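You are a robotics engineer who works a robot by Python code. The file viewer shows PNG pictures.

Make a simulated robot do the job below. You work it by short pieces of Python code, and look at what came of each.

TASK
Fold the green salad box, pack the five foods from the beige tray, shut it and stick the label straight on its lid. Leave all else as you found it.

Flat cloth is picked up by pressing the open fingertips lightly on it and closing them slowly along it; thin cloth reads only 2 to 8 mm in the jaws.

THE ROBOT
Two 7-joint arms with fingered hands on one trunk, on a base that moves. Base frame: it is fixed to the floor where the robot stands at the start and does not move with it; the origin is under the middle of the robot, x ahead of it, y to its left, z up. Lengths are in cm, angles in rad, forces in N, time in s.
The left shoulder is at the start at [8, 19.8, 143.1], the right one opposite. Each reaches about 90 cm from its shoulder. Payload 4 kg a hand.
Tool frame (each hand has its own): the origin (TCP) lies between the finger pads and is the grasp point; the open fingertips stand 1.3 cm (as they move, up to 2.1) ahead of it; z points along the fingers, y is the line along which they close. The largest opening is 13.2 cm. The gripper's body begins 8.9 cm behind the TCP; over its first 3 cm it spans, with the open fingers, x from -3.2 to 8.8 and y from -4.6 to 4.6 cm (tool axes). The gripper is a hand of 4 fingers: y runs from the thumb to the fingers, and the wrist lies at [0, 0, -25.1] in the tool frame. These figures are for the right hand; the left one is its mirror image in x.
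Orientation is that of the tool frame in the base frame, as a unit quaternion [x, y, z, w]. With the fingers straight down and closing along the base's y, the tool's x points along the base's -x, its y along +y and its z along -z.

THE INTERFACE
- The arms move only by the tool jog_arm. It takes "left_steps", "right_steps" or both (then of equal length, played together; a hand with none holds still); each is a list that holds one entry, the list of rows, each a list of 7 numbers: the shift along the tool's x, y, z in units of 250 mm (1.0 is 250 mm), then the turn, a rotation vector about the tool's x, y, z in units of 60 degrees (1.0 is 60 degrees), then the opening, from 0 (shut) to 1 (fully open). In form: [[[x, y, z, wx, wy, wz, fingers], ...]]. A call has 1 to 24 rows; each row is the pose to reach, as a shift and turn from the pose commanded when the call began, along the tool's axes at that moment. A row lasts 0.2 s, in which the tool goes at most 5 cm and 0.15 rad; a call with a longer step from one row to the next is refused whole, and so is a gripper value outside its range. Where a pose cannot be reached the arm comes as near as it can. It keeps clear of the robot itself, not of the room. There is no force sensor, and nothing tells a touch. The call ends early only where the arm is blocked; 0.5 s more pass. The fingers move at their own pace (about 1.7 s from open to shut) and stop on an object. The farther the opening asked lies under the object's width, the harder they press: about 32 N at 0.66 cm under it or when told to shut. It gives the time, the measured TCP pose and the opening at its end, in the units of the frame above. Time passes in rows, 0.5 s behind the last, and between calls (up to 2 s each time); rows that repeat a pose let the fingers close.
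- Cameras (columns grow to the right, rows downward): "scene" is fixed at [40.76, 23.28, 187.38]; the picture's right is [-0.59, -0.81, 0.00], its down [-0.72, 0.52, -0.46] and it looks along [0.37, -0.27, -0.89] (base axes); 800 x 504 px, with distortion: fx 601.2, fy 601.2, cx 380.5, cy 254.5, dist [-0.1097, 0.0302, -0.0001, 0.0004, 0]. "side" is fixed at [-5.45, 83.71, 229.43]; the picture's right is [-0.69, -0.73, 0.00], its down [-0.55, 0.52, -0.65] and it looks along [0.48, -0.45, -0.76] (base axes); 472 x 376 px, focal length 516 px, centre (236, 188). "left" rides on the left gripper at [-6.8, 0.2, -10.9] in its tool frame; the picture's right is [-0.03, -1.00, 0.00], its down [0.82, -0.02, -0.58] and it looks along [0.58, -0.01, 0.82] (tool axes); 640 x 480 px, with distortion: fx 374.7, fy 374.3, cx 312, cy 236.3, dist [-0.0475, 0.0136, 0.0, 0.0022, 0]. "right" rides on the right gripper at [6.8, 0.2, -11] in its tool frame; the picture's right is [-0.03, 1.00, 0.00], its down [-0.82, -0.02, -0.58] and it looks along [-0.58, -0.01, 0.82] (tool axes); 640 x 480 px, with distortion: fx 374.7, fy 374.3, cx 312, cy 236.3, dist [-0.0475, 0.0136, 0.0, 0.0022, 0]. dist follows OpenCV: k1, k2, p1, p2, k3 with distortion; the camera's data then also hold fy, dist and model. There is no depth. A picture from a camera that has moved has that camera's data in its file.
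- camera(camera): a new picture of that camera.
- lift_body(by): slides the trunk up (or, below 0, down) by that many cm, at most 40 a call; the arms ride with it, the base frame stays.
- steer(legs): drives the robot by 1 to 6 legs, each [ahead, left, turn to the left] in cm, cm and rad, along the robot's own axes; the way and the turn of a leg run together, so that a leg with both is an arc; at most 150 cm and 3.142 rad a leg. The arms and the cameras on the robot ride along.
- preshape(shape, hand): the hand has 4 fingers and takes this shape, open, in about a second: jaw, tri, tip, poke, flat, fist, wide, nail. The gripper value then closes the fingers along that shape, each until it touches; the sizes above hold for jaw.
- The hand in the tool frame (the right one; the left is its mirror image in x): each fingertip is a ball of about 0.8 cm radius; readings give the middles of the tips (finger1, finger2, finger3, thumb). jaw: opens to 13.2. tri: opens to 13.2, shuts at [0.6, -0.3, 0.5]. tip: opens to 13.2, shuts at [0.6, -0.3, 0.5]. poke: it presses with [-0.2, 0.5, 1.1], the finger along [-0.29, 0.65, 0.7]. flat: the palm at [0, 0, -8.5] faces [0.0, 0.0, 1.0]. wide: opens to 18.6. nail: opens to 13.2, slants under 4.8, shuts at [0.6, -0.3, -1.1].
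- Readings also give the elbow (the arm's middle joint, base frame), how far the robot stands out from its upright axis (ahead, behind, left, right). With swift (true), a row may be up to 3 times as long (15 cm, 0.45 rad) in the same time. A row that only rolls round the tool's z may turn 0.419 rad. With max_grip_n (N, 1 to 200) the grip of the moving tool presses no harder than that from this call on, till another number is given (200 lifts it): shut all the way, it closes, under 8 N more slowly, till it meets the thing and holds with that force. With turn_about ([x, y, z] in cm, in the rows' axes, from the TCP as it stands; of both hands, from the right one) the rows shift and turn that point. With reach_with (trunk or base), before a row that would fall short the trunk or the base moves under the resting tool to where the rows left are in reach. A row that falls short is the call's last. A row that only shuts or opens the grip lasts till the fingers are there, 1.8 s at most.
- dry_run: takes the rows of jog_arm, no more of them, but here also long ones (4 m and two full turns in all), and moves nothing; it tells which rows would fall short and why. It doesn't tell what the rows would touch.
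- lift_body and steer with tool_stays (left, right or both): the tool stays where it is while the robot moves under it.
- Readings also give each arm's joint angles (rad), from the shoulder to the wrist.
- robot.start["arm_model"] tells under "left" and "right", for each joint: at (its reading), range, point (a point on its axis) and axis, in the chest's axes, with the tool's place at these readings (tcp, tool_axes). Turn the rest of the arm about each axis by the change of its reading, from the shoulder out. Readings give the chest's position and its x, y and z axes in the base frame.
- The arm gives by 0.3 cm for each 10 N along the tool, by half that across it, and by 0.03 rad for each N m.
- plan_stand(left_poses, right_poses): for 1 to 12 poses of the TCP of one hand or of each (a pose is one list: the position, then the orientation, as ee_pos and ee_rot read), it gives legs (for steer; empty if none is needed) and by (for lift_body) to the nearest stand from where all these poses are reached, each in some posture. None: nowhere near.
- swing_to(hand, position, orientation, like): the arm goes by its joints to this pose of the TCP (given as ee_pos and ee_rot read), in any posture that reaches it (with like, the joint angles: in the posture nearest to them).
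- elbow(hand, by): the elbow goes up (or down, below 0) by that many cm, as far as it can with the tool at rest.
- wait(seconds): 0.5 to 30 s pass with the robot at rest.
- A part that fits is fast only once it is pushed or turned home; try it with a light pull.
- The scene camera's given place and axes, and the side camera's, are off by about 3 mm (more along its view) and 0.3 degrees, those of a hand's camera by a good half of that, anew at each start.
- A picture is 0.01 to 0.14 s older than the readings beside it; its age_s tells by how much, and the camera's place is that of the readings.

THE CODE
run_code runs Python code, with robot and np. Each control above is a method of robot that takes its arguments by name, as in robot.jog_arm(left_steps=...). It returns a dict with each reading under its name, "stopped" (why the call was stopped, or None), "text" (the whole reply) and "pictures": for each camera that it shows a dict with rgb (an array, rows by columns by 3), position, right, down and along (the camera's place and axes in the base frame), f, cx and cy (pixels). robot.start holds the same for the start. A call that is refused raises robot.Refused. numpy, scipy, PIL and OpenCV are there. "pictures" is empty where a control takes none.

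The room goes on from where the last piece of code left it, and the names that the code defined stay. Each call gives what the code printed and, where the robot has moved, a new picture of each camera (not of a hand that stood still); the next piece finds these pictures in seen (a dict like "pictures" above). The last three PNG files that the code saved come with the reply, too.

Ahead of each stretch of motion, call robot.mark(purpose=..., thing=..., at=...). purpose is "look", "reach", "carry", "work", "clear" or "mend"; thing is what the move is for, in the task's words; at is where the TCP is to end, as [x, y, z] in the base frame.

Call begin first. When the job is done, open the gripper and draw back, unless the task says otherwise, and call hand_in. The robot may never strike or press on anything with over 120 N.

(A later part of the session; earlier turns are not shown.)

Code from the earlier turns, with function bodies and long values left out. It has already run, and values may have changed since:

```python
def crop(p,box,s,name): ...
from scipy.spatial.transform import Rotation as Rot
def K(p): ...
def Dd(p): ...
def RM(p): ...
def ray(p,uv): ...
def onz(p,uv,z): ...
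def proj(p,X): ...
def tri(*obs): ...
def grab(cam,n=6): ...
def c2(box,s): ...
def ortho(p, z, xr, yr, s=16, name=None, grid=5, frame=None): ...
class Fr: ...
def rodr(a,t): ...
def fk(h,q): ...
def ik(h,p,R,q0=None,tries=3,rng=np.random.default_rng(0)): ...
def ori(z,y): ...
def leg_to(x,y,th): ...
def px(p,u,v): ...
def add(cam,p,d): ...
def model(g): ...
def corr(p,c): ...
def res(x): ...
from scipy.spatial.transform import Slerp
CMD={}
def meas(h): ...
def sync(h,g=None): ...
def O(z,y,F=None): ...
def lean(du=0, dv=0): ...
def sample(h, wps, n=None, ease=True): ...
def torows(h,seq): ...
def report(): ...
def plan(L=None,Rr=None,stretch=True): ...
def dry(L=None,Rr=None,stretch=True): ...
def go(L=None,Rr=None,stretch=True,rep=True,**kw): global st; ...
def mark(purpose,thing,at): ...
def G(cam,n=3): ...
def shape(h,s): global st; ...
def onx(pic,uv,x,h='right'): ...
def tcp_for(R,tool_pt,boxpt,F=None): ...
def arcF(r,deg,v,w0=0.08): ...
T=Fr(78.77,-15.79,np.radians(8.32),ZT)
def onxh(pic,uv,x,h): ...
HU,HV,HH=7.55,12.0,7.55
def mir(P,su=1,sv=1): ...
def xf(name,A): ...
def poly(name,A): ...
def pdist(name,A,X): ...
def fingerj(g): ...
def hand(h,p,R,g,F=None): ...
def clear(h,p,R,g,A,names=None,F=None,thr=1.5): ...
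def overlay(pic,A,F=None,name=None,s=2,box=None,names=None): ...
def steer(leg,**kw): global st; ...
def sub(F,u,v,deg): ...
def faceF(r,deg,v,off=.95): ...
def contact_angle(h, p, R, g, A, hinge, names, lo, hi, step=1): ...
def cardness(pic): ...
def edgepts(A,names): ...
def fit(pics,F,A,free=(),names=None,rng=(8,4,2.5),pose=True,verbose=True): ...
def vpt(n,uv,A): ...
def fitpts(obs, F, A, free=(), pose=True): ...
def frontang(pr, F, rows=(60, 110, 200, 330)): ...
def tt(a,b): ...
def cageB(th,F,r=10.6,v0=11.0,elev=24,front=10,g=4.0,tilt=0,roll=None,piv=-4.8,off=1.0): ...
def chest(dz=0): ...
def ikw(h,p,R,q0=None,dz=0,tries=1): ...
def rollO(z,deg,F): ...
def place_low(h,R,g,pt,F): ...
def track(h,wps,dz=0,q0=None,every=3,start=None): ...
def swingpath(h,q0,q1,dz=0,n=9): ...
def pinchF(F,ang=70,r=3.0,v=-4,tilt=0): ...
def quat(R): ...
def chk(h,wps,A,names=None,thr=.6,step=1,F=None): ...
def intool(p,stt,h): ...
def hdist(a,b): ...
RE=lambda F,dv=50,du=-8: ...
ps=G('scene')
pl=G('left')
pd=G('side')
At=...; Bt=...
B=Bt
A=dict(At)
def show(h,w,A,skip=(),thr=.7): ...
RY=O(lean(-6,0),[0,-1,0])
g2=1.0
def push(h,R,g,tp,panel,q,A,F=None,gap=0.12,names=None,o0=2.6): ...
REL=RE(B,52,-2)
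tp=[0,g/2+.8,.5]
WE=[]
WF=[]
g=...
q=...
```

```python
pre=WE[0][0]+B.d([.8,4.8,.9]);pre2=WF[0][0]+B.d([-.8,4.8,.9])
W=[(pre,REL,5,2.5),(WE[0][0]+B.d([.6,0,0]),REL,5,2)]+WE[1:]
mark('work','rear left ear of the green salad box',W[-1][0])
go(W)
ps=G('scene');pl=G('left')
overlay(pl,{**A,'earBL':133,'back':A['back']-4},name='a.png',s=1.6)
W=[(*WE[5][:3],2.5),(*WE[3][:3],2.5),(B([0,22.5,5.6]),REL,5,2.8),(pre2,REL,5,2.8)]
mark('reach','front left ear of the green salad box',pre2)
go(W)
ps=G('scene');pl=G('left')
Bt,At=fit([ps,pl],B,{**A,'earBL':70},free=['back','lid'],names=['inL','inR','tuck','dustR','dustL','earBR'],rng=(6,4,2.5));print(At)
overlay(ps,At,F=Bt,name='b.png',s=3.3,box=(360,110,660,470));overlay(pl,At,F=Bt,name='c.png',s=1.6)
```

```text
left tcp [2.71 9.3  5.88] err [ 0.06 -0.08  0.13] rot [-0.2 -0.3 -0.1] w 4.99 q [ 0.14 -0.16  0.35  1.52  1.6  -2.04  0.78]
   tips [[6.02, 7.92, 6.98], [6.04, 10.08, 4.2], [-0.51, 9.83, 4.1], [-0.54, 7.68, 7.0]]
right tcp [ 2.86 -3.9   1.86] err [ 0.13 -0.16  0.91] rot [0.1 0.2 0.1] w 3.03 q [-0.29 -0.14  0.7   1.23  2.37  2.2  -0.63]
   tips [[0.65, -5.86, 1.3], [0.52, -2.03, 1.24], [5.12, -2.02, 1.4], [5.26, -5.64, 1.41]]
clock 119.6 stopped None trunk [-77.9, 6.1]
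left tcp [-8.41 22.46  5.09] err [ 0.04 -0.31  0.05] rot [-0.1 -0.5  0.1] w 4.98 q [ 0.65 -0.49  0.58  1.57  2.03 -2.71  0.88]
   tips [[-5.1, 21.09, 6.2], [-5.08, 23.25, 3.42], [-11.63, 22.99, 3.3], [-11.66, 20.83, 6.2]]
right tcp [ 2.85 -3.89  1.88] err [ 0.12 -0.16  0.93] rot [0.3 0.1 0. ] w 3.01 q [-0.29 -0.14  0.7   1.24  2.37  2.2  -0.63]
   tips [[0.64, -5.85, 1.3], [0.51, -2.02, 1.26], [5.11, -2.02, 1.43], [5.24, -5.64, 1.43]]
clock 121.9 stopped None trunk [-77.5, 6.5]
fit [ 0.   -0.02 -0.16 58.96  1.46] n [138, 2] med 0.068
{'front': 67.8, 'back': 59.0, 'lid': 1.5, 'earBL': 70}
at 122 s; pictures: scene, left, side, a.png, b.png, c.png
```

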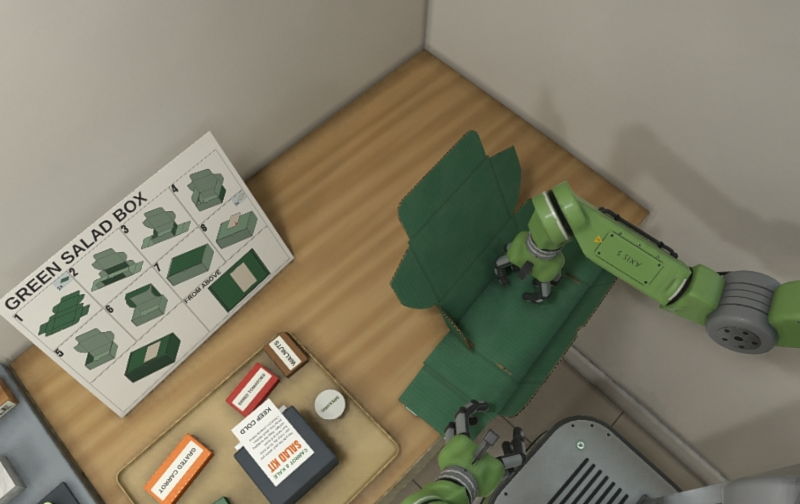

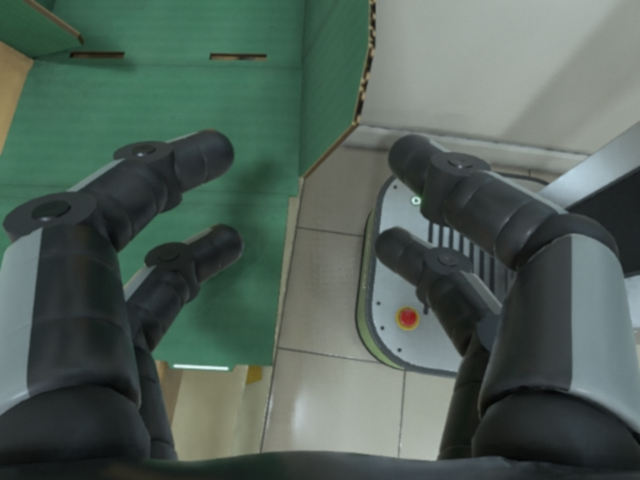

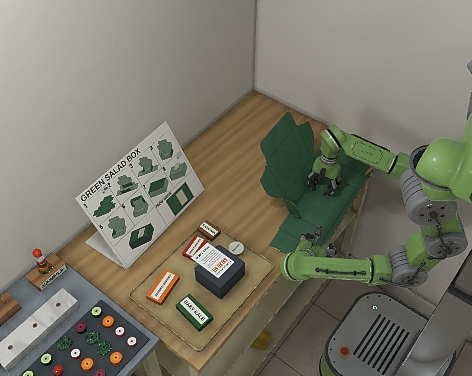

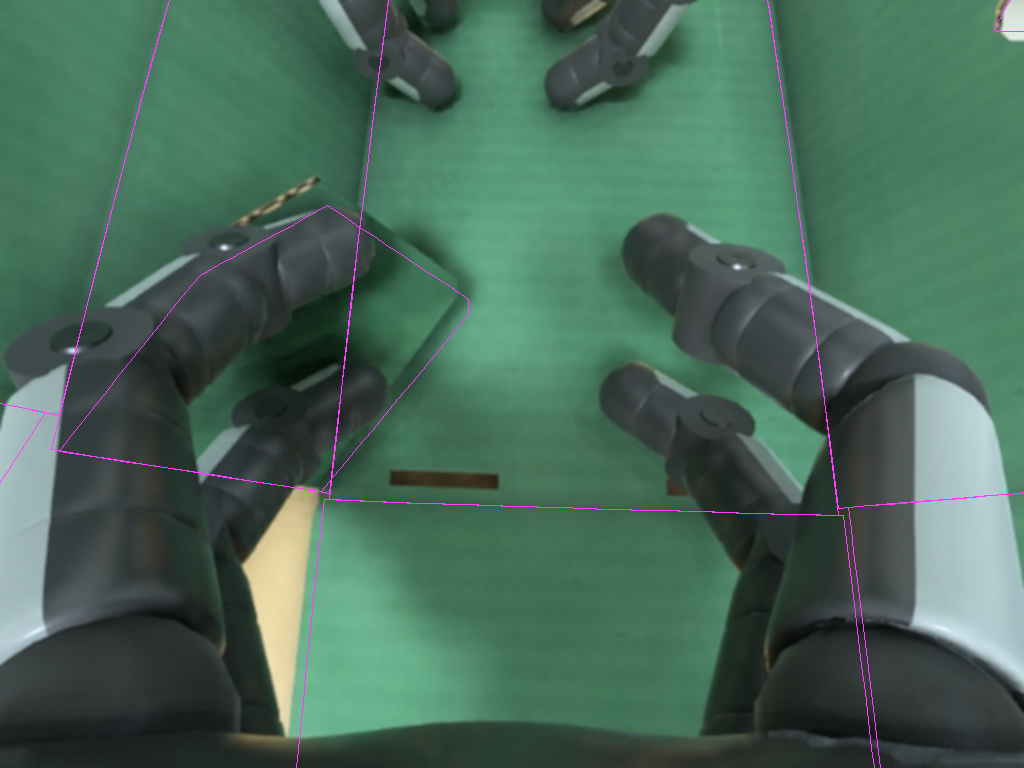

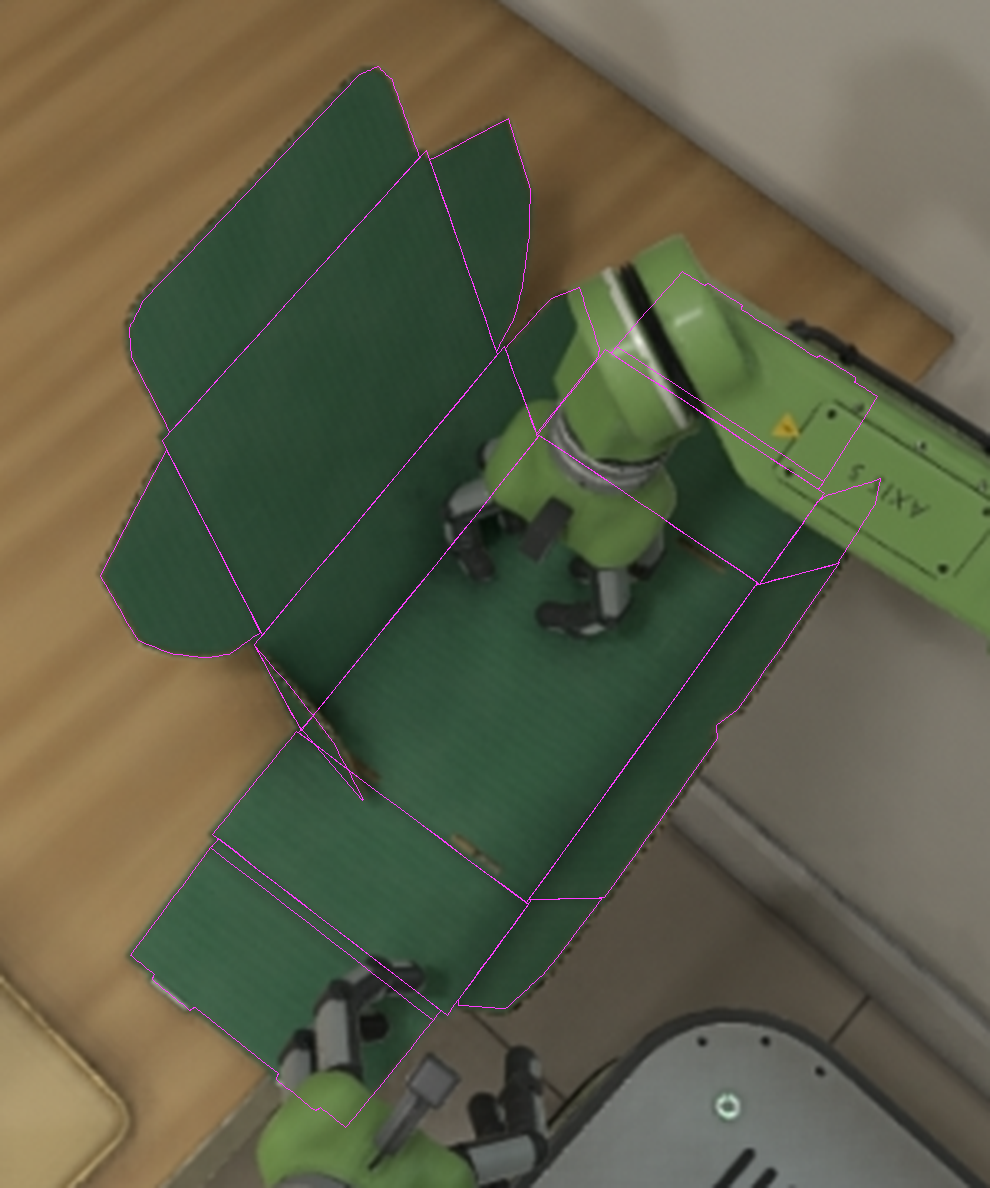

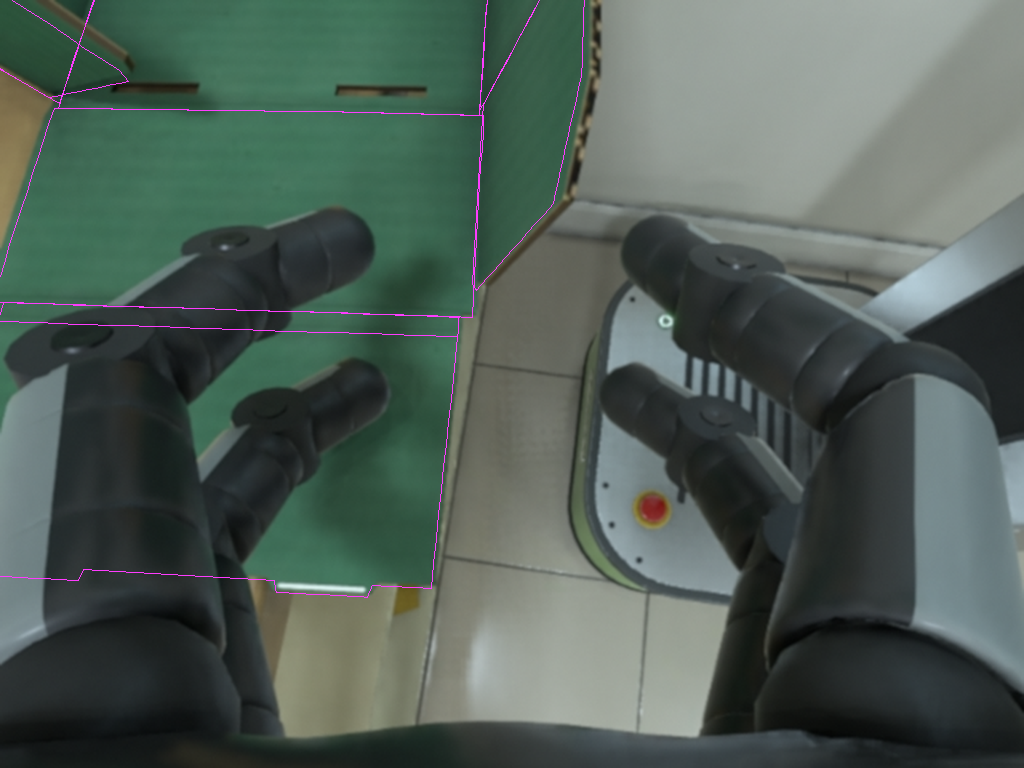

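```python
B=Bt;A={**At,'front':65,'earBL':75}
WF=[]
for ph,rho,s,g,db in[(-3,5.8,4.7,5,0),(20,5.6,4.4,5,3),(45,5.7,4.0,6,4),(70,5.6,3.9,6.8,3),(90,5.3,3.8,7,0),(110,5.2,3.7,7.2,-2),(125,5.0,3.7,7.6,-4),(137,4.9,3.7,7.8,-5)]:
    Aa={**A,'earBL':max(75,ph),'earFL':ph,'front':A['front']+db};WF.append((push('left',REL,g,[0,-g/2-.8,.5],'earFL',(-HU-s,11.8+rho),Aa),REL,g,1.3))
W=[(WF[0][0]+B.d([-.6,0,0]),REL,5,2)]+WF[1:]
mark('work','front left ear of the green salad box',W[-1][0])
go(W)
pl=G('left');overlay(pl,{**A,'earFL':137,'earBL':130,'front':A['front']-4},name='a.png',s=1.6)
RY=O(lean(0,0),[0,-1,0]);pUp=B([1.2,14,12.5])
W=[(*WF[5][:3],2.5),(*WF[3][:3],2.5),(B([0,18.5,8.5]),REL,6.5,2.5),(B([.5,18,13]),Slerp([0,1],Rot.from_matrix([REL,RY]))(.3).as_matrix(),6),(pUp,RY,6)]
chk('left',W[1:],{**A,'earFL':72},['earFL','earBL','lid','back','dustL'],thr=.2)
r=dry(W)
mark('reach','rear left ear of the green salad box',pUp)
go(W)
ps=G('scene');pl=G('left');pd=G('side')
A={**A,'earFL':72}
overlay(ps,A,name='b.png',s=3.3,box=(360,110,660,470));overlay(pl,A,name='c.png',s=1.6)
```

```text
left tcp [-1.06  9.39  6.15] err [-0.03 -0.17  0.35] rot [-0.  -0.3  0. ] w 7.87 q [ 0.15 -0.31  0.45  1.6   1.61 -2.06  0.8 ]
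   tips [[3.71, 8.04, 7.35], [3.64, 10.16, 4.52], [-5.64, 10.0, 4.32], [-5.85, 7.69, 7.23]]
right tcp [ 2.9  -3.86  1.87] err [ 0.15 -0.15  0.92] rot [0.1 0.1 0.1] w 3.04 q [-0.29 -0.14  0.71  1.24  2.36  2.21 -0.64]
   tips [[0.69, -5.83, 1.3], [0.55, -2.0, 1.25], [5.15, -1.97, 1.41], [5.29, -5.59, 1.42]]
clock 125.4 stopped None trunk [-77.5, 6.5]
0 [-0.9 12.   5.8] {'earFL': (-0.83, 'T2.8'), 'earBL': (-0.86, 'F2.6')}
1 [-0.8 14.3  5.8] {'earFL': (-0.85, 'T2.6'), 'earBL': (-0.82, 'F2.4')}
18 rows: every row is in reach
left fingertips at the last pose, as now bent (base frame): [[56.4, -13.1, 96.1], [59.9, -12.1, 96.1], [57.6, -3.1, 96.0], [54.0, -3.8, 96.1]]
left tcp [ 1.04 13.82 12.72] err [-0.16 -0.18  0.22] rot [ 0.2 -0.  -0.4] w 6.03 q [-0.29 -0.36  1.11  1.3   1.25 -2.81  0.07]
   tips [[-0.83, 10.04, 12.1], [2.84, 10.04, 12.24], [2.75, 17.57, 12.2], [-0.82, 17.58, 12.22]]
right tcp [ 2.9  -3.86  1.91] err [ 0.15 -0.15  0.96] rot [0.2 0.3 0. ] w 2.98 q [-0.29 -0.14  0.7   1.23  2.36  2.21 -0.63]
   tips [[0.68, -5.77, 1.23], [0.52, -2.17, 1.14], [5.15, -1.98, 1.45], [5.29, -5.59, 1.46]]
clock 129.4 stopped None trunk [-77.5, 6.5]
at 129 s; pictures: scene, left, side, a.png, b.png, c.png
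```

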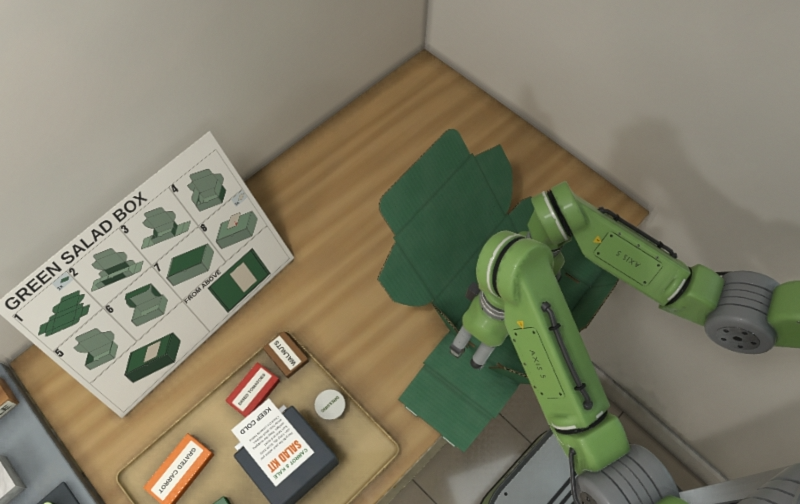

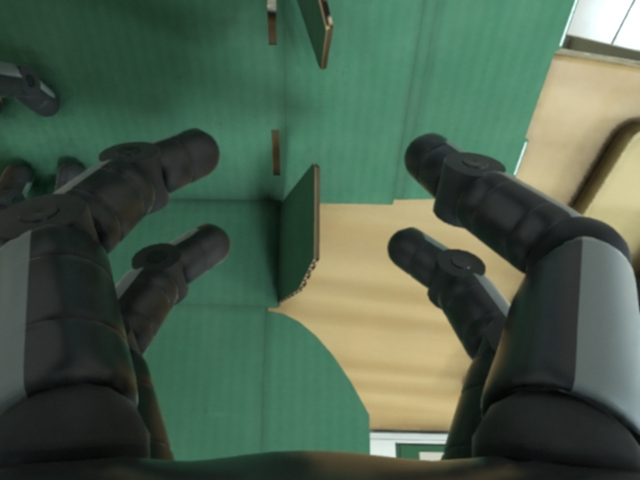

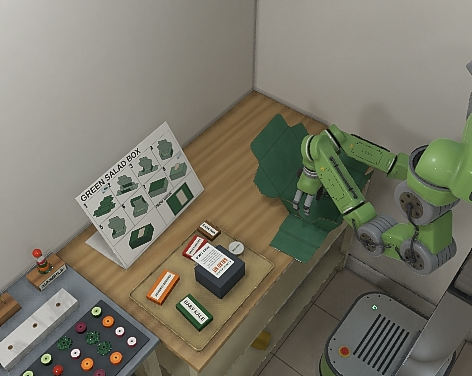

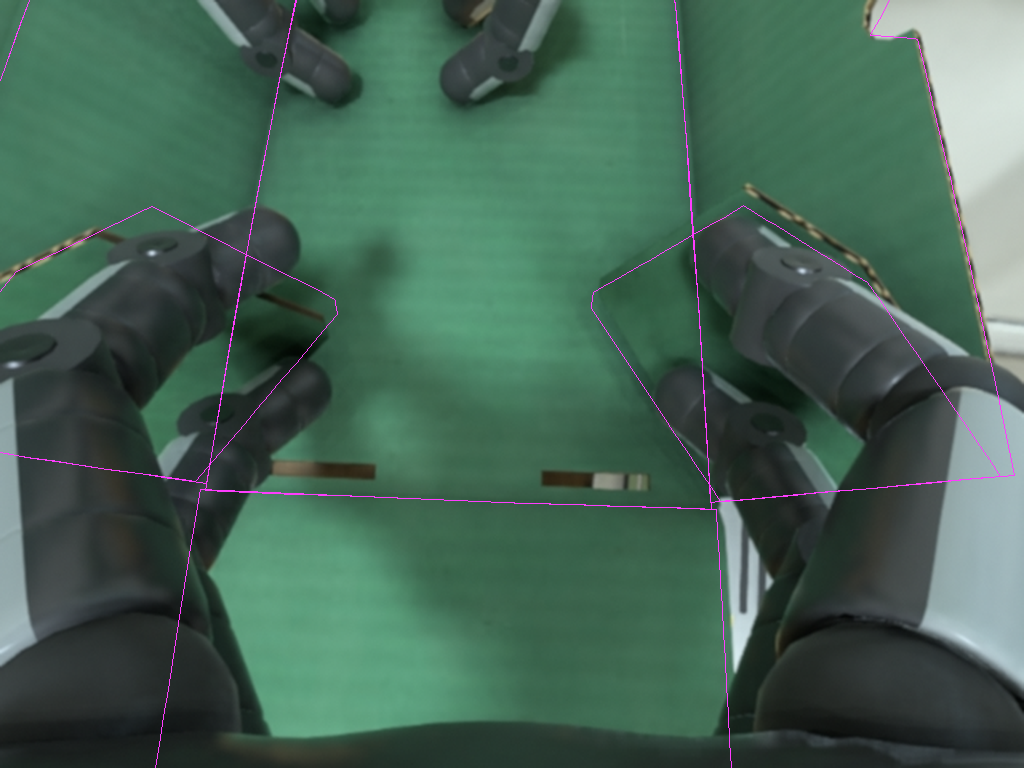

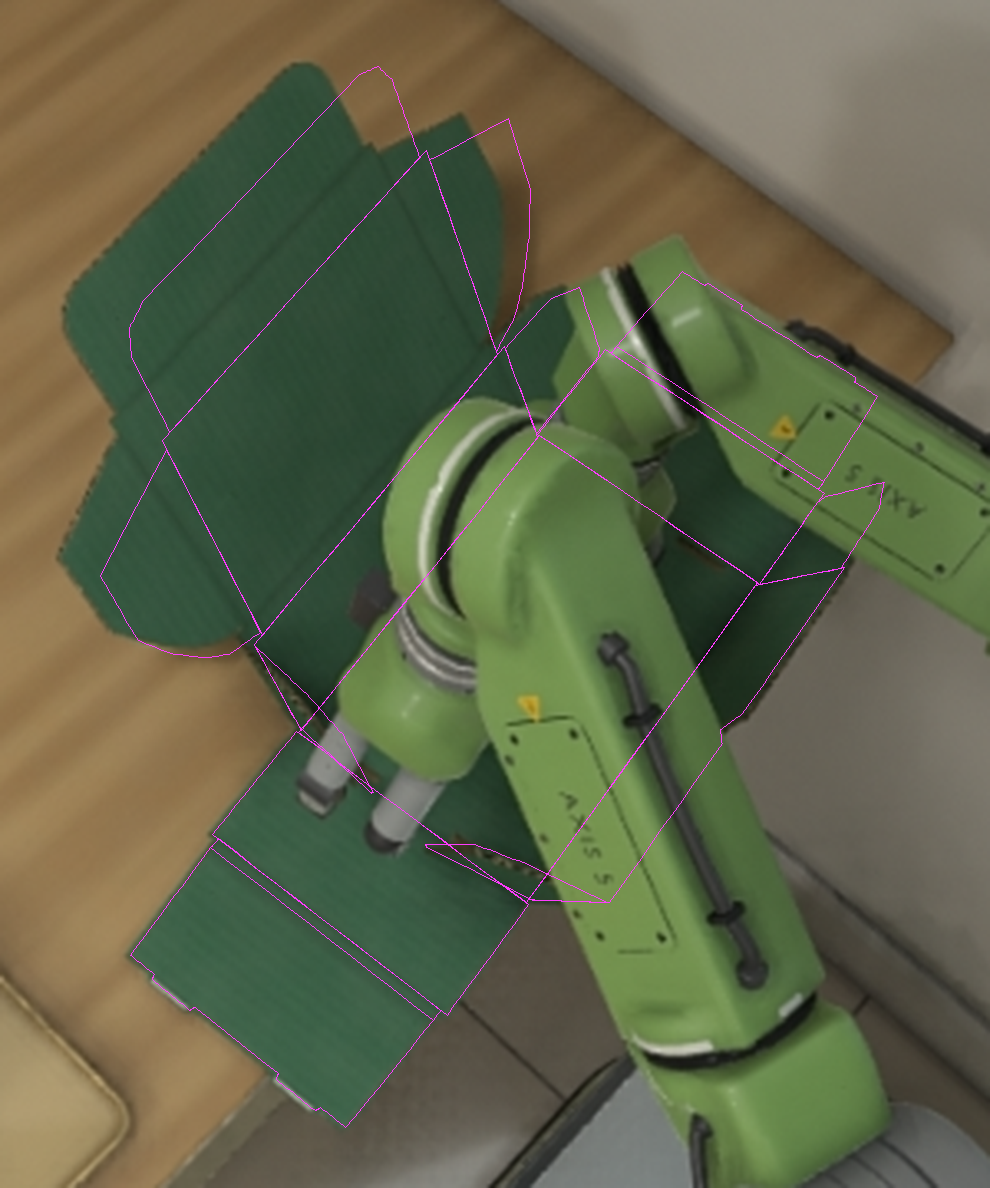

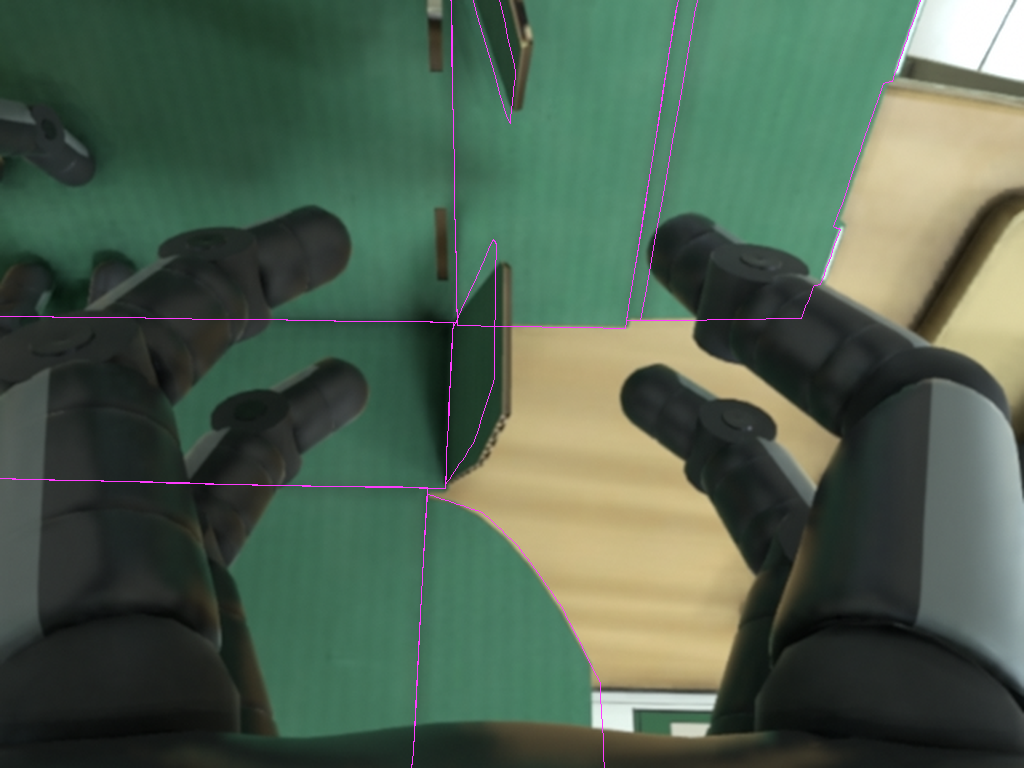

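```python
Bt,At=fit([ps,pl],B,{**A,'back':50},free=['back','lid'],names=['inL','inR','tuck','dustR','dustL','earBR'],rng=(8,6,4,2.5));print(At)
g_=lambda x,y:np.array([x,y])/1.6-.5
_,A2=fitpts([(pl,'earBL',(8.3,18.95),g_(505,265)),(pl,'earBL',(13.3,18.95),g_(507,413)),(pl,'earBL',(14.9,11.8),g_(447,487)),(pl,'earFL',(-8.3,18.95),g_(521,108)),(pl,'earFL',(-13.3,18.95),g_(527,42))],Bt,At,['back','front','earBL','earFL'],pose=False);print(A2)
pr=G('right');overlay(pr,{**At,'front':62},F=Bt,name='a.png',s=1.6)
overlay(pd,{**At,'front':62},F=Bt,name='b.png',s=6,box=(230,90,400,270))
```

```text
fit [-0.13  0.06 -0.28 48.58  2.21] n [150, 27] med 0.053
{'front': 65, 'back': 48.6, 'lid': 2.2, 'earBL': 75, 'earFL': 72}
fitpts [ 0.    0.    0.   51.81 61.34 72.18 70.31] [ 1.2  0.9 -1.2 -0.7 -0.2 -0.3 -1.3  3.2  1.5 -0.7]
{'front': np.float64(61.34193249006984), 'back': np.float64(51.80636221674179), 'lid': 2.2, 'earBL': np.float64(72.17849098858895), 'earFL': np.float64(70.31353946211455)}
at 129 s; pictures: a.png, b.png
```

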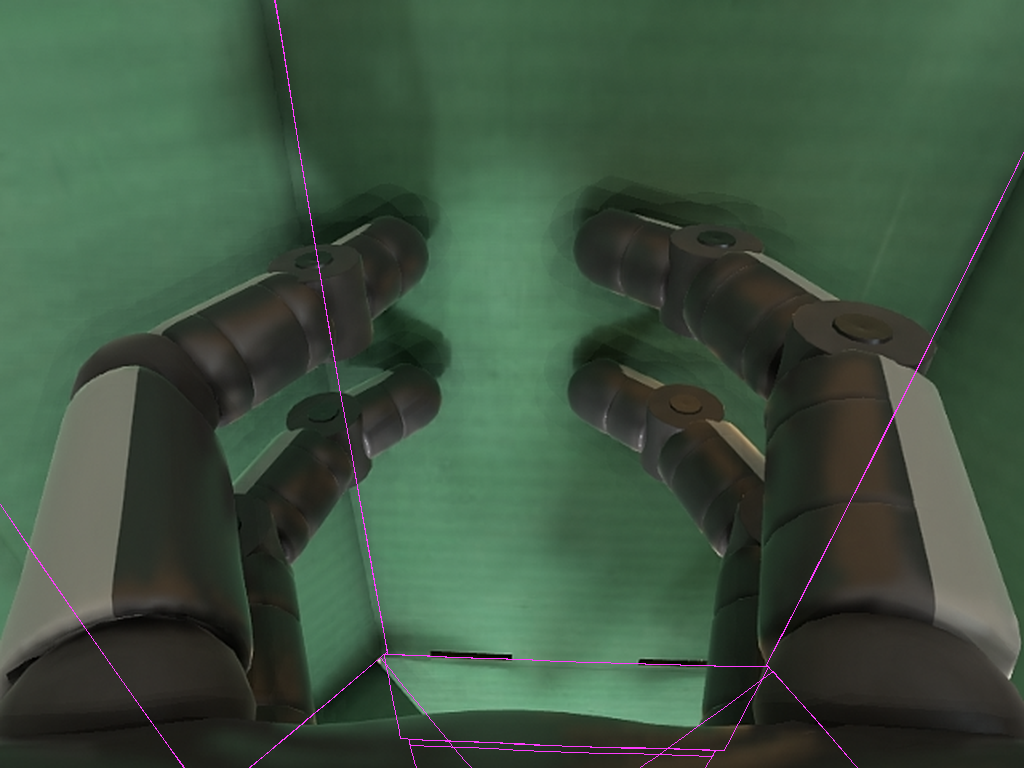

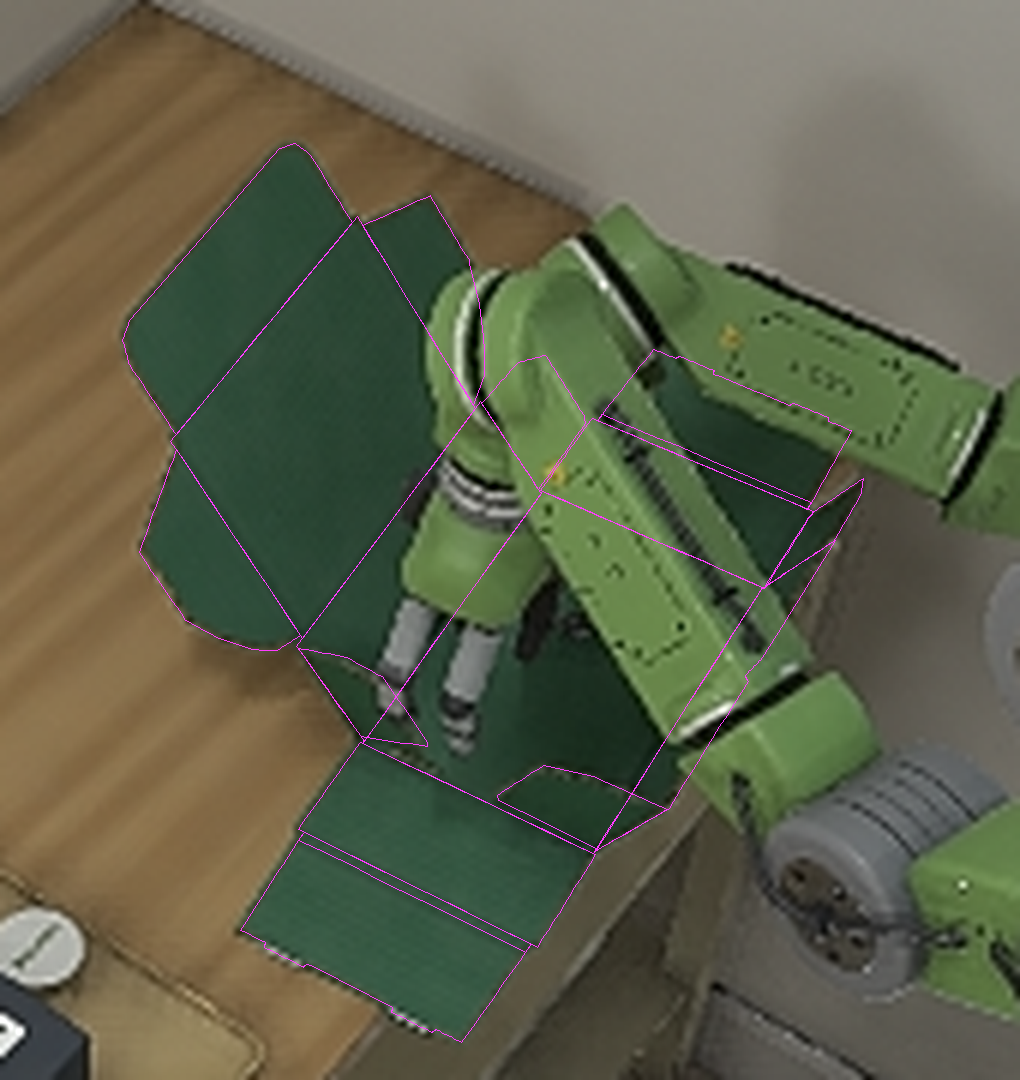

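```python
A={'front':61,'back':50,'lid':2,'earBL':72,'earFL':70}
def sidept(th,R_,u,off,s=1):
    a=np.radians(th);return np.array([u,s*(HV+R_*np.cos(a)+off*np.sin(a)),.1+R_*np.sin(a)-off*np.cos(a)])
gS=11.5;TS=np.array([1.8,gS/2+.8,.5])
RS_=O(lean(-45,0),[0,-1,0]);print(RS_.T@B.d([1,0,0]))
def sideang(h,w,A,n='L',lo=-5):
    for a in np.arange(lo,130,1.):
        if not clear(h,*w[:3],{**A,'out'+n:a},['out'+n,'top'+n,'in'+n],thr=0): return a
WS=[]
for pt in [np.array([-10.5,22,-3.4]),np.array([-5.0,22,-3.4]),sidept(-2,10,-4.8,1),sidept(15,10,-4.6,1),sidept(35,9.6,-4.4,1),sidept(55,9.3,-4.2,1),sidept(75,9,-4.2,1),sidept(90,9,-4.2,1),sidept(100,9,-4.2,1)]:
    w=(tcp_for(RS_,TS,pt),RS_,gS,1.4);WS.append(w);a=sideang('left',w,A,lo=0);print(a,end=' ');show('left',w,{**A,'outL':a,'earFL':max(70,a+8),'earBL':max(72,a+8)})
q=None
for w in (WS[0],WS[3],WS[-1]):
    e,q=ikw('left',w[0],w[1],q);print(round(e,2),q.round(2))
Lw=[(B([-8,24,9]),Slerp([0,1],Rot.from_matrix([RY,RS_]))(.6).as_matrix(),10),(WS[0][0]+[0,0,5.5],RS_,gS),(*WS[0][:3],2.5)]
chk('left',Lw,A);r=dry(Lw+WS[1:])
```

```text
[ 0.707 -0.     0.707]
0.0 [-12.1  28.6  -4.3] minh -6.7 wrist [-30.  29.  13.] {}
2.0 [-6.6 28.6 -4.3] minh -6.7 wrist [-24.  29.  13.] {'inL': (0.12, 'F1.2')}
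14.0 [-6.4 28.5 -2.2] minh -4.6 wrist [-24.  29.  16.] {'inL': (0.01, 'F1.2')}
3.0 [-6.2 28.5  0.8] minh -1.6 wrist [-24.  28.  19.] {'inL': (0.02, 'F2.4')}
0.0 [-6.  27.   3.9] minh 1.4 wrist [-24.  27.  22.] {}
0.0 [-5.8 24.7  6.2] minh 3.8 wrist [-24.  25.  24.] {}
0.0 [-5.8 21.8  7.6] minh 5.2 wrist [-24.  22.  25.] {'earFL': (0.19, 'F3.0')}
0.0 [-5.8 19.6  8.2] minh 5.8 wrist [-24.  20.  26.] {'earFL': (-0.98, 'F2.2')}
0.0 [-5.8 18.   8.2] minh 5.8 wrist [-24.  18.  26.] {'earFL': (0.4, 'F1.8')}
0.0 [ 0.26 -1.07  0.36  1.85  0.41 -0.43 -1.85]
0.0 [ 0.16 -1.05  0.5   1.92  0.23 -0.69 -1.47]
0.0 [-0.71 -1.    0.63  2.04 -0.22 -1.35 -0.27]
27 rows: left hand would fall short: row 6, 7, 8, 9, 10, 11, 12, 13, 14, 15 (row 6: the arm would meet the robot's body; short by 1.1 cm and 0.035 rad; another posture of the arm reaches the last pose; with reach_with the robot looks for a place from which the rows are in reach)
left fingertips at the last pose, as now bent (base frame): [[49.3, -9.7, 90.6], [51.7, -9.1, 93.2], [49.8, -1.8, 93.2], [47.3, -2.4, 90.6]]
at 129 s; pictures: scene, side
```

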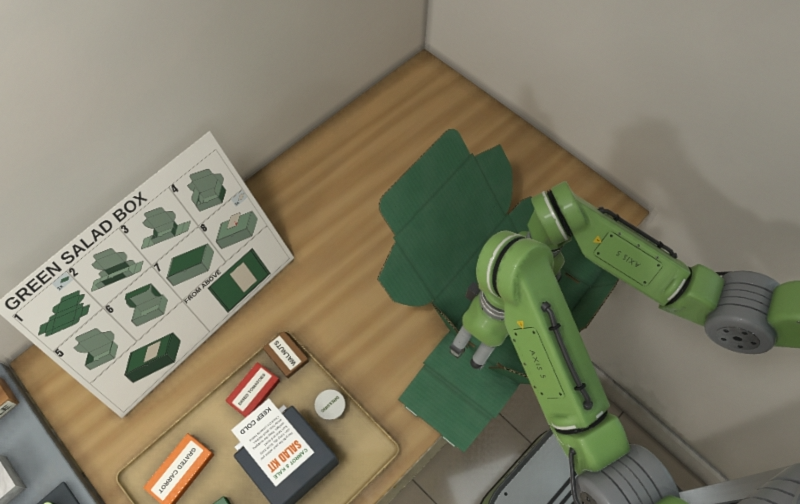

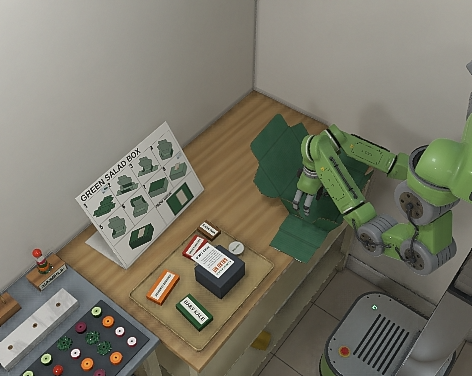

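```python
def diag(psi,el,s=1,F=None):
    ps_,e=np.radians([psi,el]);a=np.array([-np.sin(ps_)*np.cos(e),s*np.cos(ps_)*np.cos(e),np.sin(e)])
    return O(-a,[np.cos(ps_),s*np.sin(ps_),0],F)
def simside(h,wps,A,n='L',a0=0,start=None):
    old=list(CMD[h]);CMD[h]=list(start or wps[0][:3]);seq=sample(h,wps[1:] if start is None else wps);CMD[h]=old;a=a0
    for i,w in enumerate(seq):
        while clear(h,*w,{**A,'out'+n:a},['out'+n,'top'+n,'in'+n],thr=0) and a<130: a+=1
        X,r,lab=hand(h,*w);Xt=T.inv(B(X));dt=np.where(Xt[:,0]>-25.2,Xt[:,2],np.hypot(Xt[:,0]+25.2,np.maximum(Xt[:,2],0)))-r
        print(i,a,B.inv(w[0]).round(1),'table %.1f'%dt.min(),clear(h,*w,{**A,'out'+n:a,'earF'+n:max(70,a+8),'earB'+n:max(72,a+8)},thr=.6))
RD=diag(35,38);gS=1.0;TS=np.array([-1.8,0,.5])
WS=[(tcp_for(RD,TS,pt),RD,gS,1.5) for pt in [np.array([-8.6,29.5,-1.8]),np.array([-5.4,25.0,-1.8]),sidept(4,13,-5.2,1),sidept(22,12.4,-4.5,1),sidept(42,11.2,-3.5,1),sidept(62,9.5,-2.8,1),sidept(80,7.6,-2.5,1),sidept(92,6.8,-2.5,1),sidept(101,6.6,-2.5,1)]]
simside('left',WS,A)
Lw=[(B([-5,26,10]),Slerp([0,1],Rot.from_matrix([RY,RD]))(.6).as_matrix(),3),(WS[0][0]+B.d([-.5,1,5.5]),RD,gS),(*WS[0][:3],2.5)]
chk('left',Lw,A);r=dry(Lw+WS[1:]);print(track('left',Lw))
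```

```text
0 0 [-8.6 29.5 -2.9] table 3.2 {}
1 0 [-7.7 28.3 -2.9] table 2.2 {}
2 0 [-6.9 27.1 -2.9] table 1.2 {'inL': (0.23, 'F2.0')}
3 3 [-6.2 26.2 -2.5] table 0.5 {'inL': (0.05, 'F1.8')}
4 8 [-6.  26.2 -1. ] table 0.7 {'inL': (0.02, 'F1.8')}
5 15 [-5.8 25.8  0.4] table 1.3 {'inL': (0.1, 'T2.2')}
6 23 [-5.5 25.4  1.8] table 1.4 {'inL': (0.17, 'T2.0')}
7 30 [-5.2 24.7  3.1] table 1.8 {'inL': (0.09, 'T2.0')}
8 38 [-4.9 23.7  4.1] table 2.2 {'inL': (0.15, 'T1.8')}
9 45 [-4.5 22.7  5.2] table 2.9 {'inL': (0.07, 'T1.8')}
10 52 [-4.2 21.5  6. ] table 3.5 {'inL': (0.05, 'T1.6')}
11 59 [-4.  20.1  6.4] table 3.9 {'inL': (0.03, 'T2.0')}
12 68 [-3.7 18.7  6.9] table 4.3 {'inL': (0.17, 'T2.0')}
13 75 [-3.5 17.3  6.7] table 4.1 {'outL': (0.52, 'T3.0'), 'topL': (0.28, 'T2.6'), 'inL': (0.02, 'T2.0')}
14 84 [-3.4 15.8  6.4] table 3.8 {'outL': (0.17, 'T2.8'), 'topL': (0.05, 'T2.0'), 'inL': (0.03, 'T2.0')}
15 94 [-3.4 14.4  6. ] table 3.4 {'outL': (0.02, 'T2.4'), 'topL': (0.02, 'T2.0'), 'inL': (0.09, 'T2.0')}
16 107 [-3.4 13.   5.7] table 3.1 {'earFL': (0.58, 'T2.0'), 'outL': (0.07, 'T3.0'), 'topL': (0.25, 'T2.4'), 'inL': (0.43, 'T2.0')}
37 rows: left hand would fall short: row 22, 23, 24 (row 22: the arm would meet the robot's body; short by 2.3 cm and 0.0 rad; the last pose is in reach with the trunk moved by -15.0 cm; with reach_with the robot looks for a place from which the rows are in reach)
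left fingertips at the last pose, as now bent (base frame): [[56.5, -8.2, 90.8], [54.8, -6.7, 88.0], [49.8, -12.5, 88.0], [51.5, -14.0, 90.9]]
(0.0, array([ 1.11, -0.75,  0.87,  1.19,  1.54, -2.09,  0.26]))
at 129 s; pictures: scene, side
```

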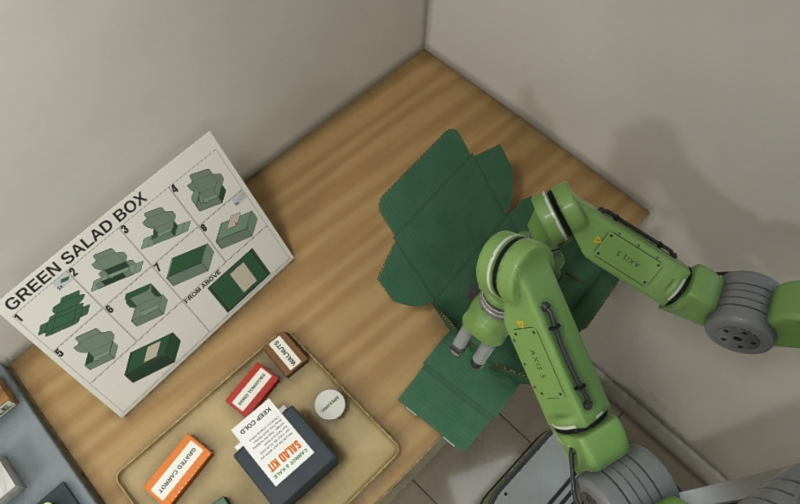

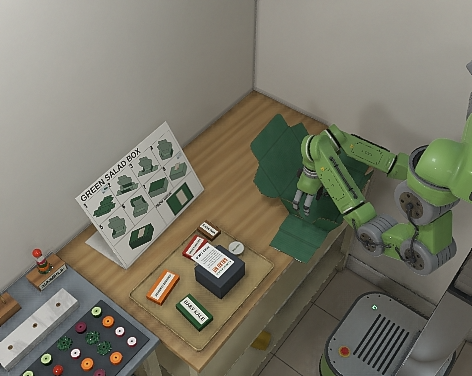

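```python
KS=[(np.array([-8.8,29.3,-1.8]),32,38),(np.array([-5.6,25.0,-1.8]),32,38),(sidept(4,13,-5.3,1),30,38),(sidept(22,12.4,-4.5,1),22,38),(sidept(42,11.2,-3,1),14,38),(sidept(62,9.5,-2,1),8,38),(sidept(80,7.6,-1.5,1),5,38),(sidept(89,6.8,-1.5,1),5,38),(sidept(96,6.6,-1.5,1),5,38)]
WS=[(tcp_for(diag(ps_,el),TS,pt),diag(ps_,el),gS,1.5) for pt,ps_,el in KS]
simside('left',WS,A)
Lw=[(B([-4,26,10.5]),Slerp([0,1],Rot.from_matrix([RY,WS[0][1]]))(.7).as_matrix(),3),(WS[0][0]+B.d([-.5,1,5.5]),WS[0][1],gS),(*WS[0][:3],2.5)]
chk('left',Lw,A);r=dry(Lw+WS[1:])
if 'every row' in r['text']:
    mark('reach','left side wall of the green salad box',WS[0][0]);go(Lw)
    pl=G('left');overlay(pl,A,name='a.png',s=1.6)
```

```text
0 0 [-8.7 29.4 -2.9] table 3.2 {}
1 0 [-7.8 28.2 -2.9] table 2.2 {}
2 0 [-7.  27.  -2.9] table 1.3 {'inL': (0.13, 'F2.0')}
3 4 [-6.3 26.3 -2.4] table 0.5 {'inL': (0.15, 'F1.6')}
4 9 [-6.  26.3 -1. ] table 0.6 {'inL': (0.17, 'F1.8')}
5 15 [-5.7 25.9  0.4] table 0.9 {'inL': (0.21, 'F1.6')}
6 21 [-5.3 25.5  1.8] table 0.7 {'inL': (0.06, 'T2.2')}
7 28 [-4.9 25.   3. ] table 1.2 {'inL': (0.13, 'T2.0')}
8 34 [-4.3 24.   4. ] table 1.6 {'inL': (0.0, 'T1.8')}
9 41 [-3.8 23.1  5. ] table 2.5 {'inL': (0.21, 'T1.6')}
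10 46 [-3.2 22.1  5.9] table 3.3 {'inL': (0.12, 'T2.0')}
11 52 [-2.8 20.7  6.3] table 3.8 {'inL': (0.12, 'T2.0')}
12 59 [-2.4 19.4  6.7] table 4.2 {'inL': (0.01, 'T3.0')}
13 67 [-2.1 18.   6.7] table 4.2 {'topL': (0.27, 'T3.0'), 'inL': (0.08, 'T3.0')}
14 75 [-1.8 16.6  6.5] table 3.9 {'outL': (0.13, 'T3.0'), 'topL': (0.03, 'T3.0'), 'inL': (0.06, 'T3.0')}
15 85 [-1.6 15.2  6. ] table 3.5 {'outL': (0.08, 'T3.0'), 'topL': (0.15, 'T3.0'), 'inL': (0.52, 'T2.8')}
16 97 [-1.6 13.8  5.7] table 3.1 {'outL': (0.1, 'T3.0'), 'topL': (0.48, 'T3.0')}
36 rows: every row is in reach
left fingertips at the last pose, as now bent (base frame): [[58.4, -9.1, 90.8], [57.6, -6.9, 88.0], [50.5, -9.4, 88.0], [51.2, -11.6, 90.9]]
STOPPED clock: 133.2
left_ee_pos: [49.4, 1.98, 94.34]
left_ee_rot: [0.649, 0.683, -0.122, 0.311]
left_gripper_width: 3.01
left_shape: jaw
left_fingertips: [[-1.84, 2.26, 0.48], [1.88, 2.21, 0.45], [1.77, -2.18, 0.48], [-1.9, -2.15, 0.61]]
left_joint angles: [0.567, -0.759, 1.182, 1.389, 1.684, -2.496, 0.539]
left_elbow: [19.5, -3.49, 110.27]
right_ee_pos: [63.26, -24.52, 85.78]
right_ee_rot: [0.799, -0.601, 0.008, -0.007]
right_gripper_width: 3.0
right_shape: jaw
right_fingertips: [[1.68, 2.57, 0.6], [-1.78, 2.15, 0.44], [-1.8, -2.3, 0.54], [1.82, -2.32, 0.52]]
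right_joint angles: [-0.295, -0.148, 0.745, 1.197, 2.347, 2.217, -0.637]
right_elbow: [35.08, -37.6, 107.61]
left joints allow a turn about the tool's z of: [3.84, 0.0]
trunk travel left (down, up): [-77.2, 6.8]
robot x, y, heading: [15.23, -23.31, 0.138]
stands out: [53.9, 27.5, 41.4, 28.2]
chest position: [15.51, -23.31, 136.16]
chest axes: [[0.9902, 0.1398, -0.0003], [-0.1398, 0.9902, -0.0005], [0.0002, 0.0006, 1.0]]
stopped in row 13 (left hand): the arm was blocked (arm near the robot's body); the commanded pose is now the measured one
left tcp [-3.77 25.32 10.47] err [ 5.83 -5.25 13.38] rot [ 17.9 -10.2 -36.6] w 3.01 q [ 0.57 -0.76  1.18  1.39  1.68 -2.5   0.54]
   tips [[-1.97, 23.33, 11.71], [-1.14, 26.25, 9.55], [-5.4, 26.65, 8.55], [-6.22, 23.72, 10.6]]
right tcp [ 3.08 -3.79  1.91] err [ 0.33 -0.08  0.96] rot [-0.3  0.8 -0.2] w 3.0 q [-0.3  -0.15  0.74  1.2   2.35  2.22 -0.64]
   tips [[0.57, -5.55, 1.26], [0.88, -2.08, 1.42], [5.33, -1.92, 1.41], [5.46, -5.54, 1.45]]
clock 133.2 stopped stopped in row 13 (left hand): the arm was blocked (arm near the robot's body); the commanded pose is now the measured one trunk [-77.2, 6.8]
at 133 s; pictures: scene, left, side, a.png
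```

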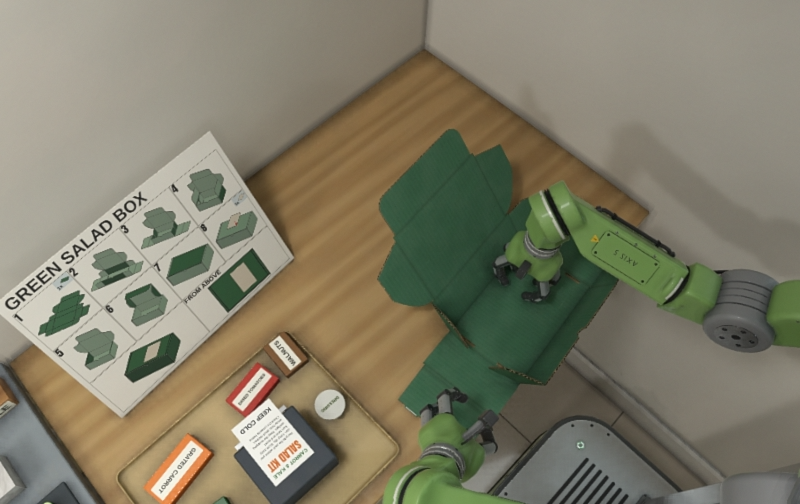

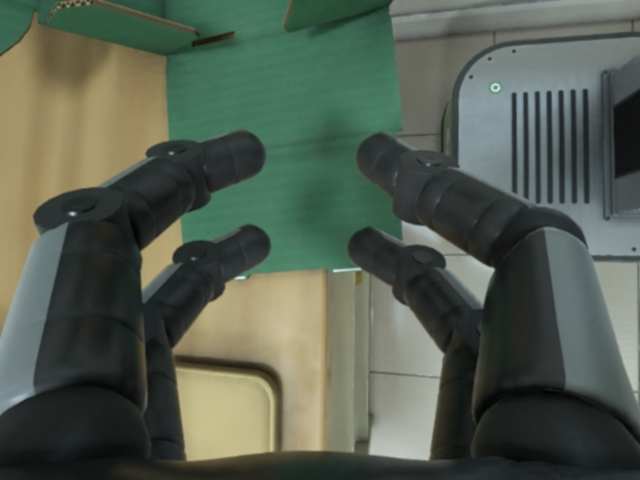

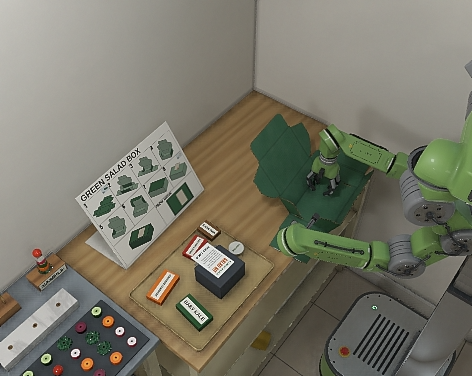

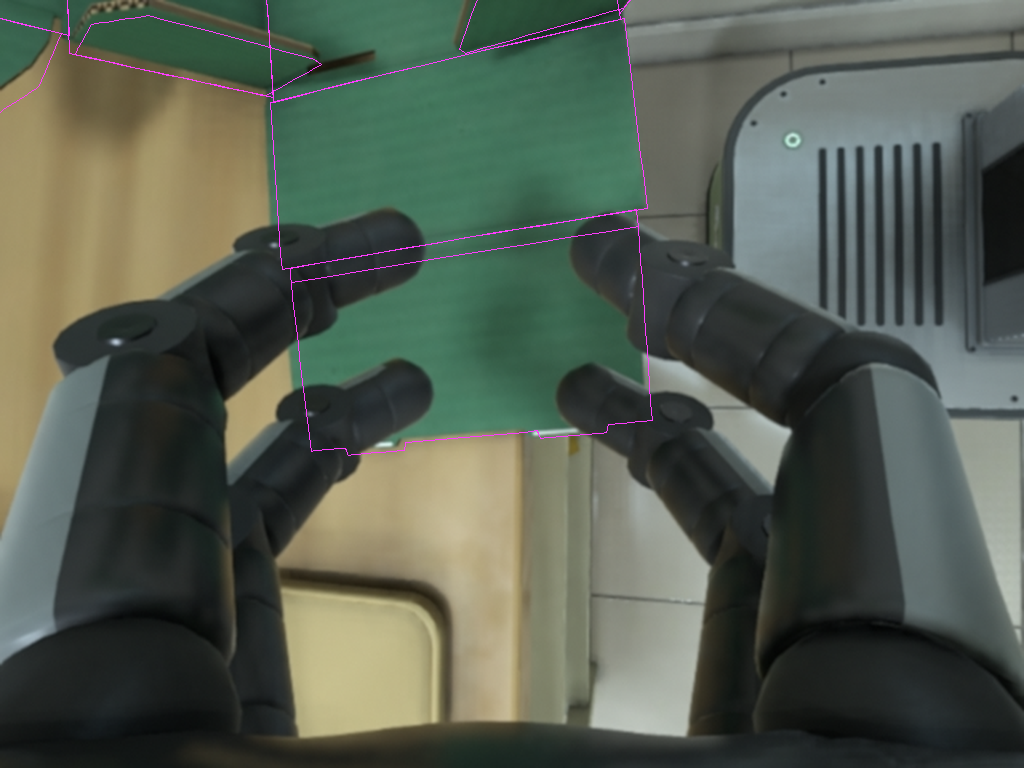

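```python
sync('left',3)
mark('mend','green salad box',CMD['right'][0])
go(None,[(CMD['right'][0]+[0,0,.5],None,None,-1)])
steer([-9,0,0],tool_stays='both');report()
ps=G('scene');pl=G('left')
Bt,At=fit([ps,pl],B,A,free=['back','lid'],names=['inL','inR','tuck','dustR','dustL','earBR'],rng=(8,6,4,2.5));print(At)
```

```text
left tcp [-3.55 25.17 10.69] err [ 0.22 -0.15  0.22] rot [ 0.7 -0.4 -0.9] w 2.98 q [ 0.55 -0.76  1.18  1.4   1.68 -2.5   0.53]
   tips [[-1.79, 23.14, 11.92], [-0.9, 25.95, 9.72], [-5.14, 26.55, 8.77], [-6.03, 23.61, 10.78]]
right tcp [ 3.27 -3.88  2.3 ] err [ 0.53 -0.17  0.85] rot [-0.1  0.4 -0.2] w 3.0 q [-0.3  -0.16  0.75  1.21  2.34  2.22 -0.64]
   tips [[1.02, -5.73, 1.57], [0.9, -2.16, 1.73], [5.53, -2.01, 1.82], [5.66, -5.63, 1.85]]
clock 134.4 stopped None trunk [-77.2, 6.8]
base [6.08, -24.54, 0.137] None
left tcp [-3.51 25.02 10.49] err [ 0.26 -0.3   0.02] rot [ 0.5 -0.1 -1.1] w 2.98 q [ 0.43 -0.41  1.09  1.14  1.58 -2.35  0.53]
   tips [[-1.75, 22.98, 11.71], [-0.85, 25.78, 9.51], [-5.21, 26.46, 8.52], [-5.99, 23.46, 10.6]]
right tcp [ 3.36 -4.02  2.2 ] err [ 0.62 -0.31  0.75] rot [-0.2  0.5 -0.2] w 3.0 q [-0.24  0.22  0.57  0.92  2.43  2.08 -0.6 ]
   tips [[1.1, -5.87, 1.47], [0.99, -2.3, 1.63], [5.62, -2.15, 1.72], [5.75, -5.77, 1.75]]
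clock 137.0 stopped None trunk [-77.2, 6.8]
fit [-0.06 -0.02 -0.17 49.33  1.53] n [125, 17] med 0.071
{'front': 61, 'back': 49.3, 'lid': 1.5, 'earBL': 72, 'earFL': 70}
at 137 s; pictures: scene, left, side
```

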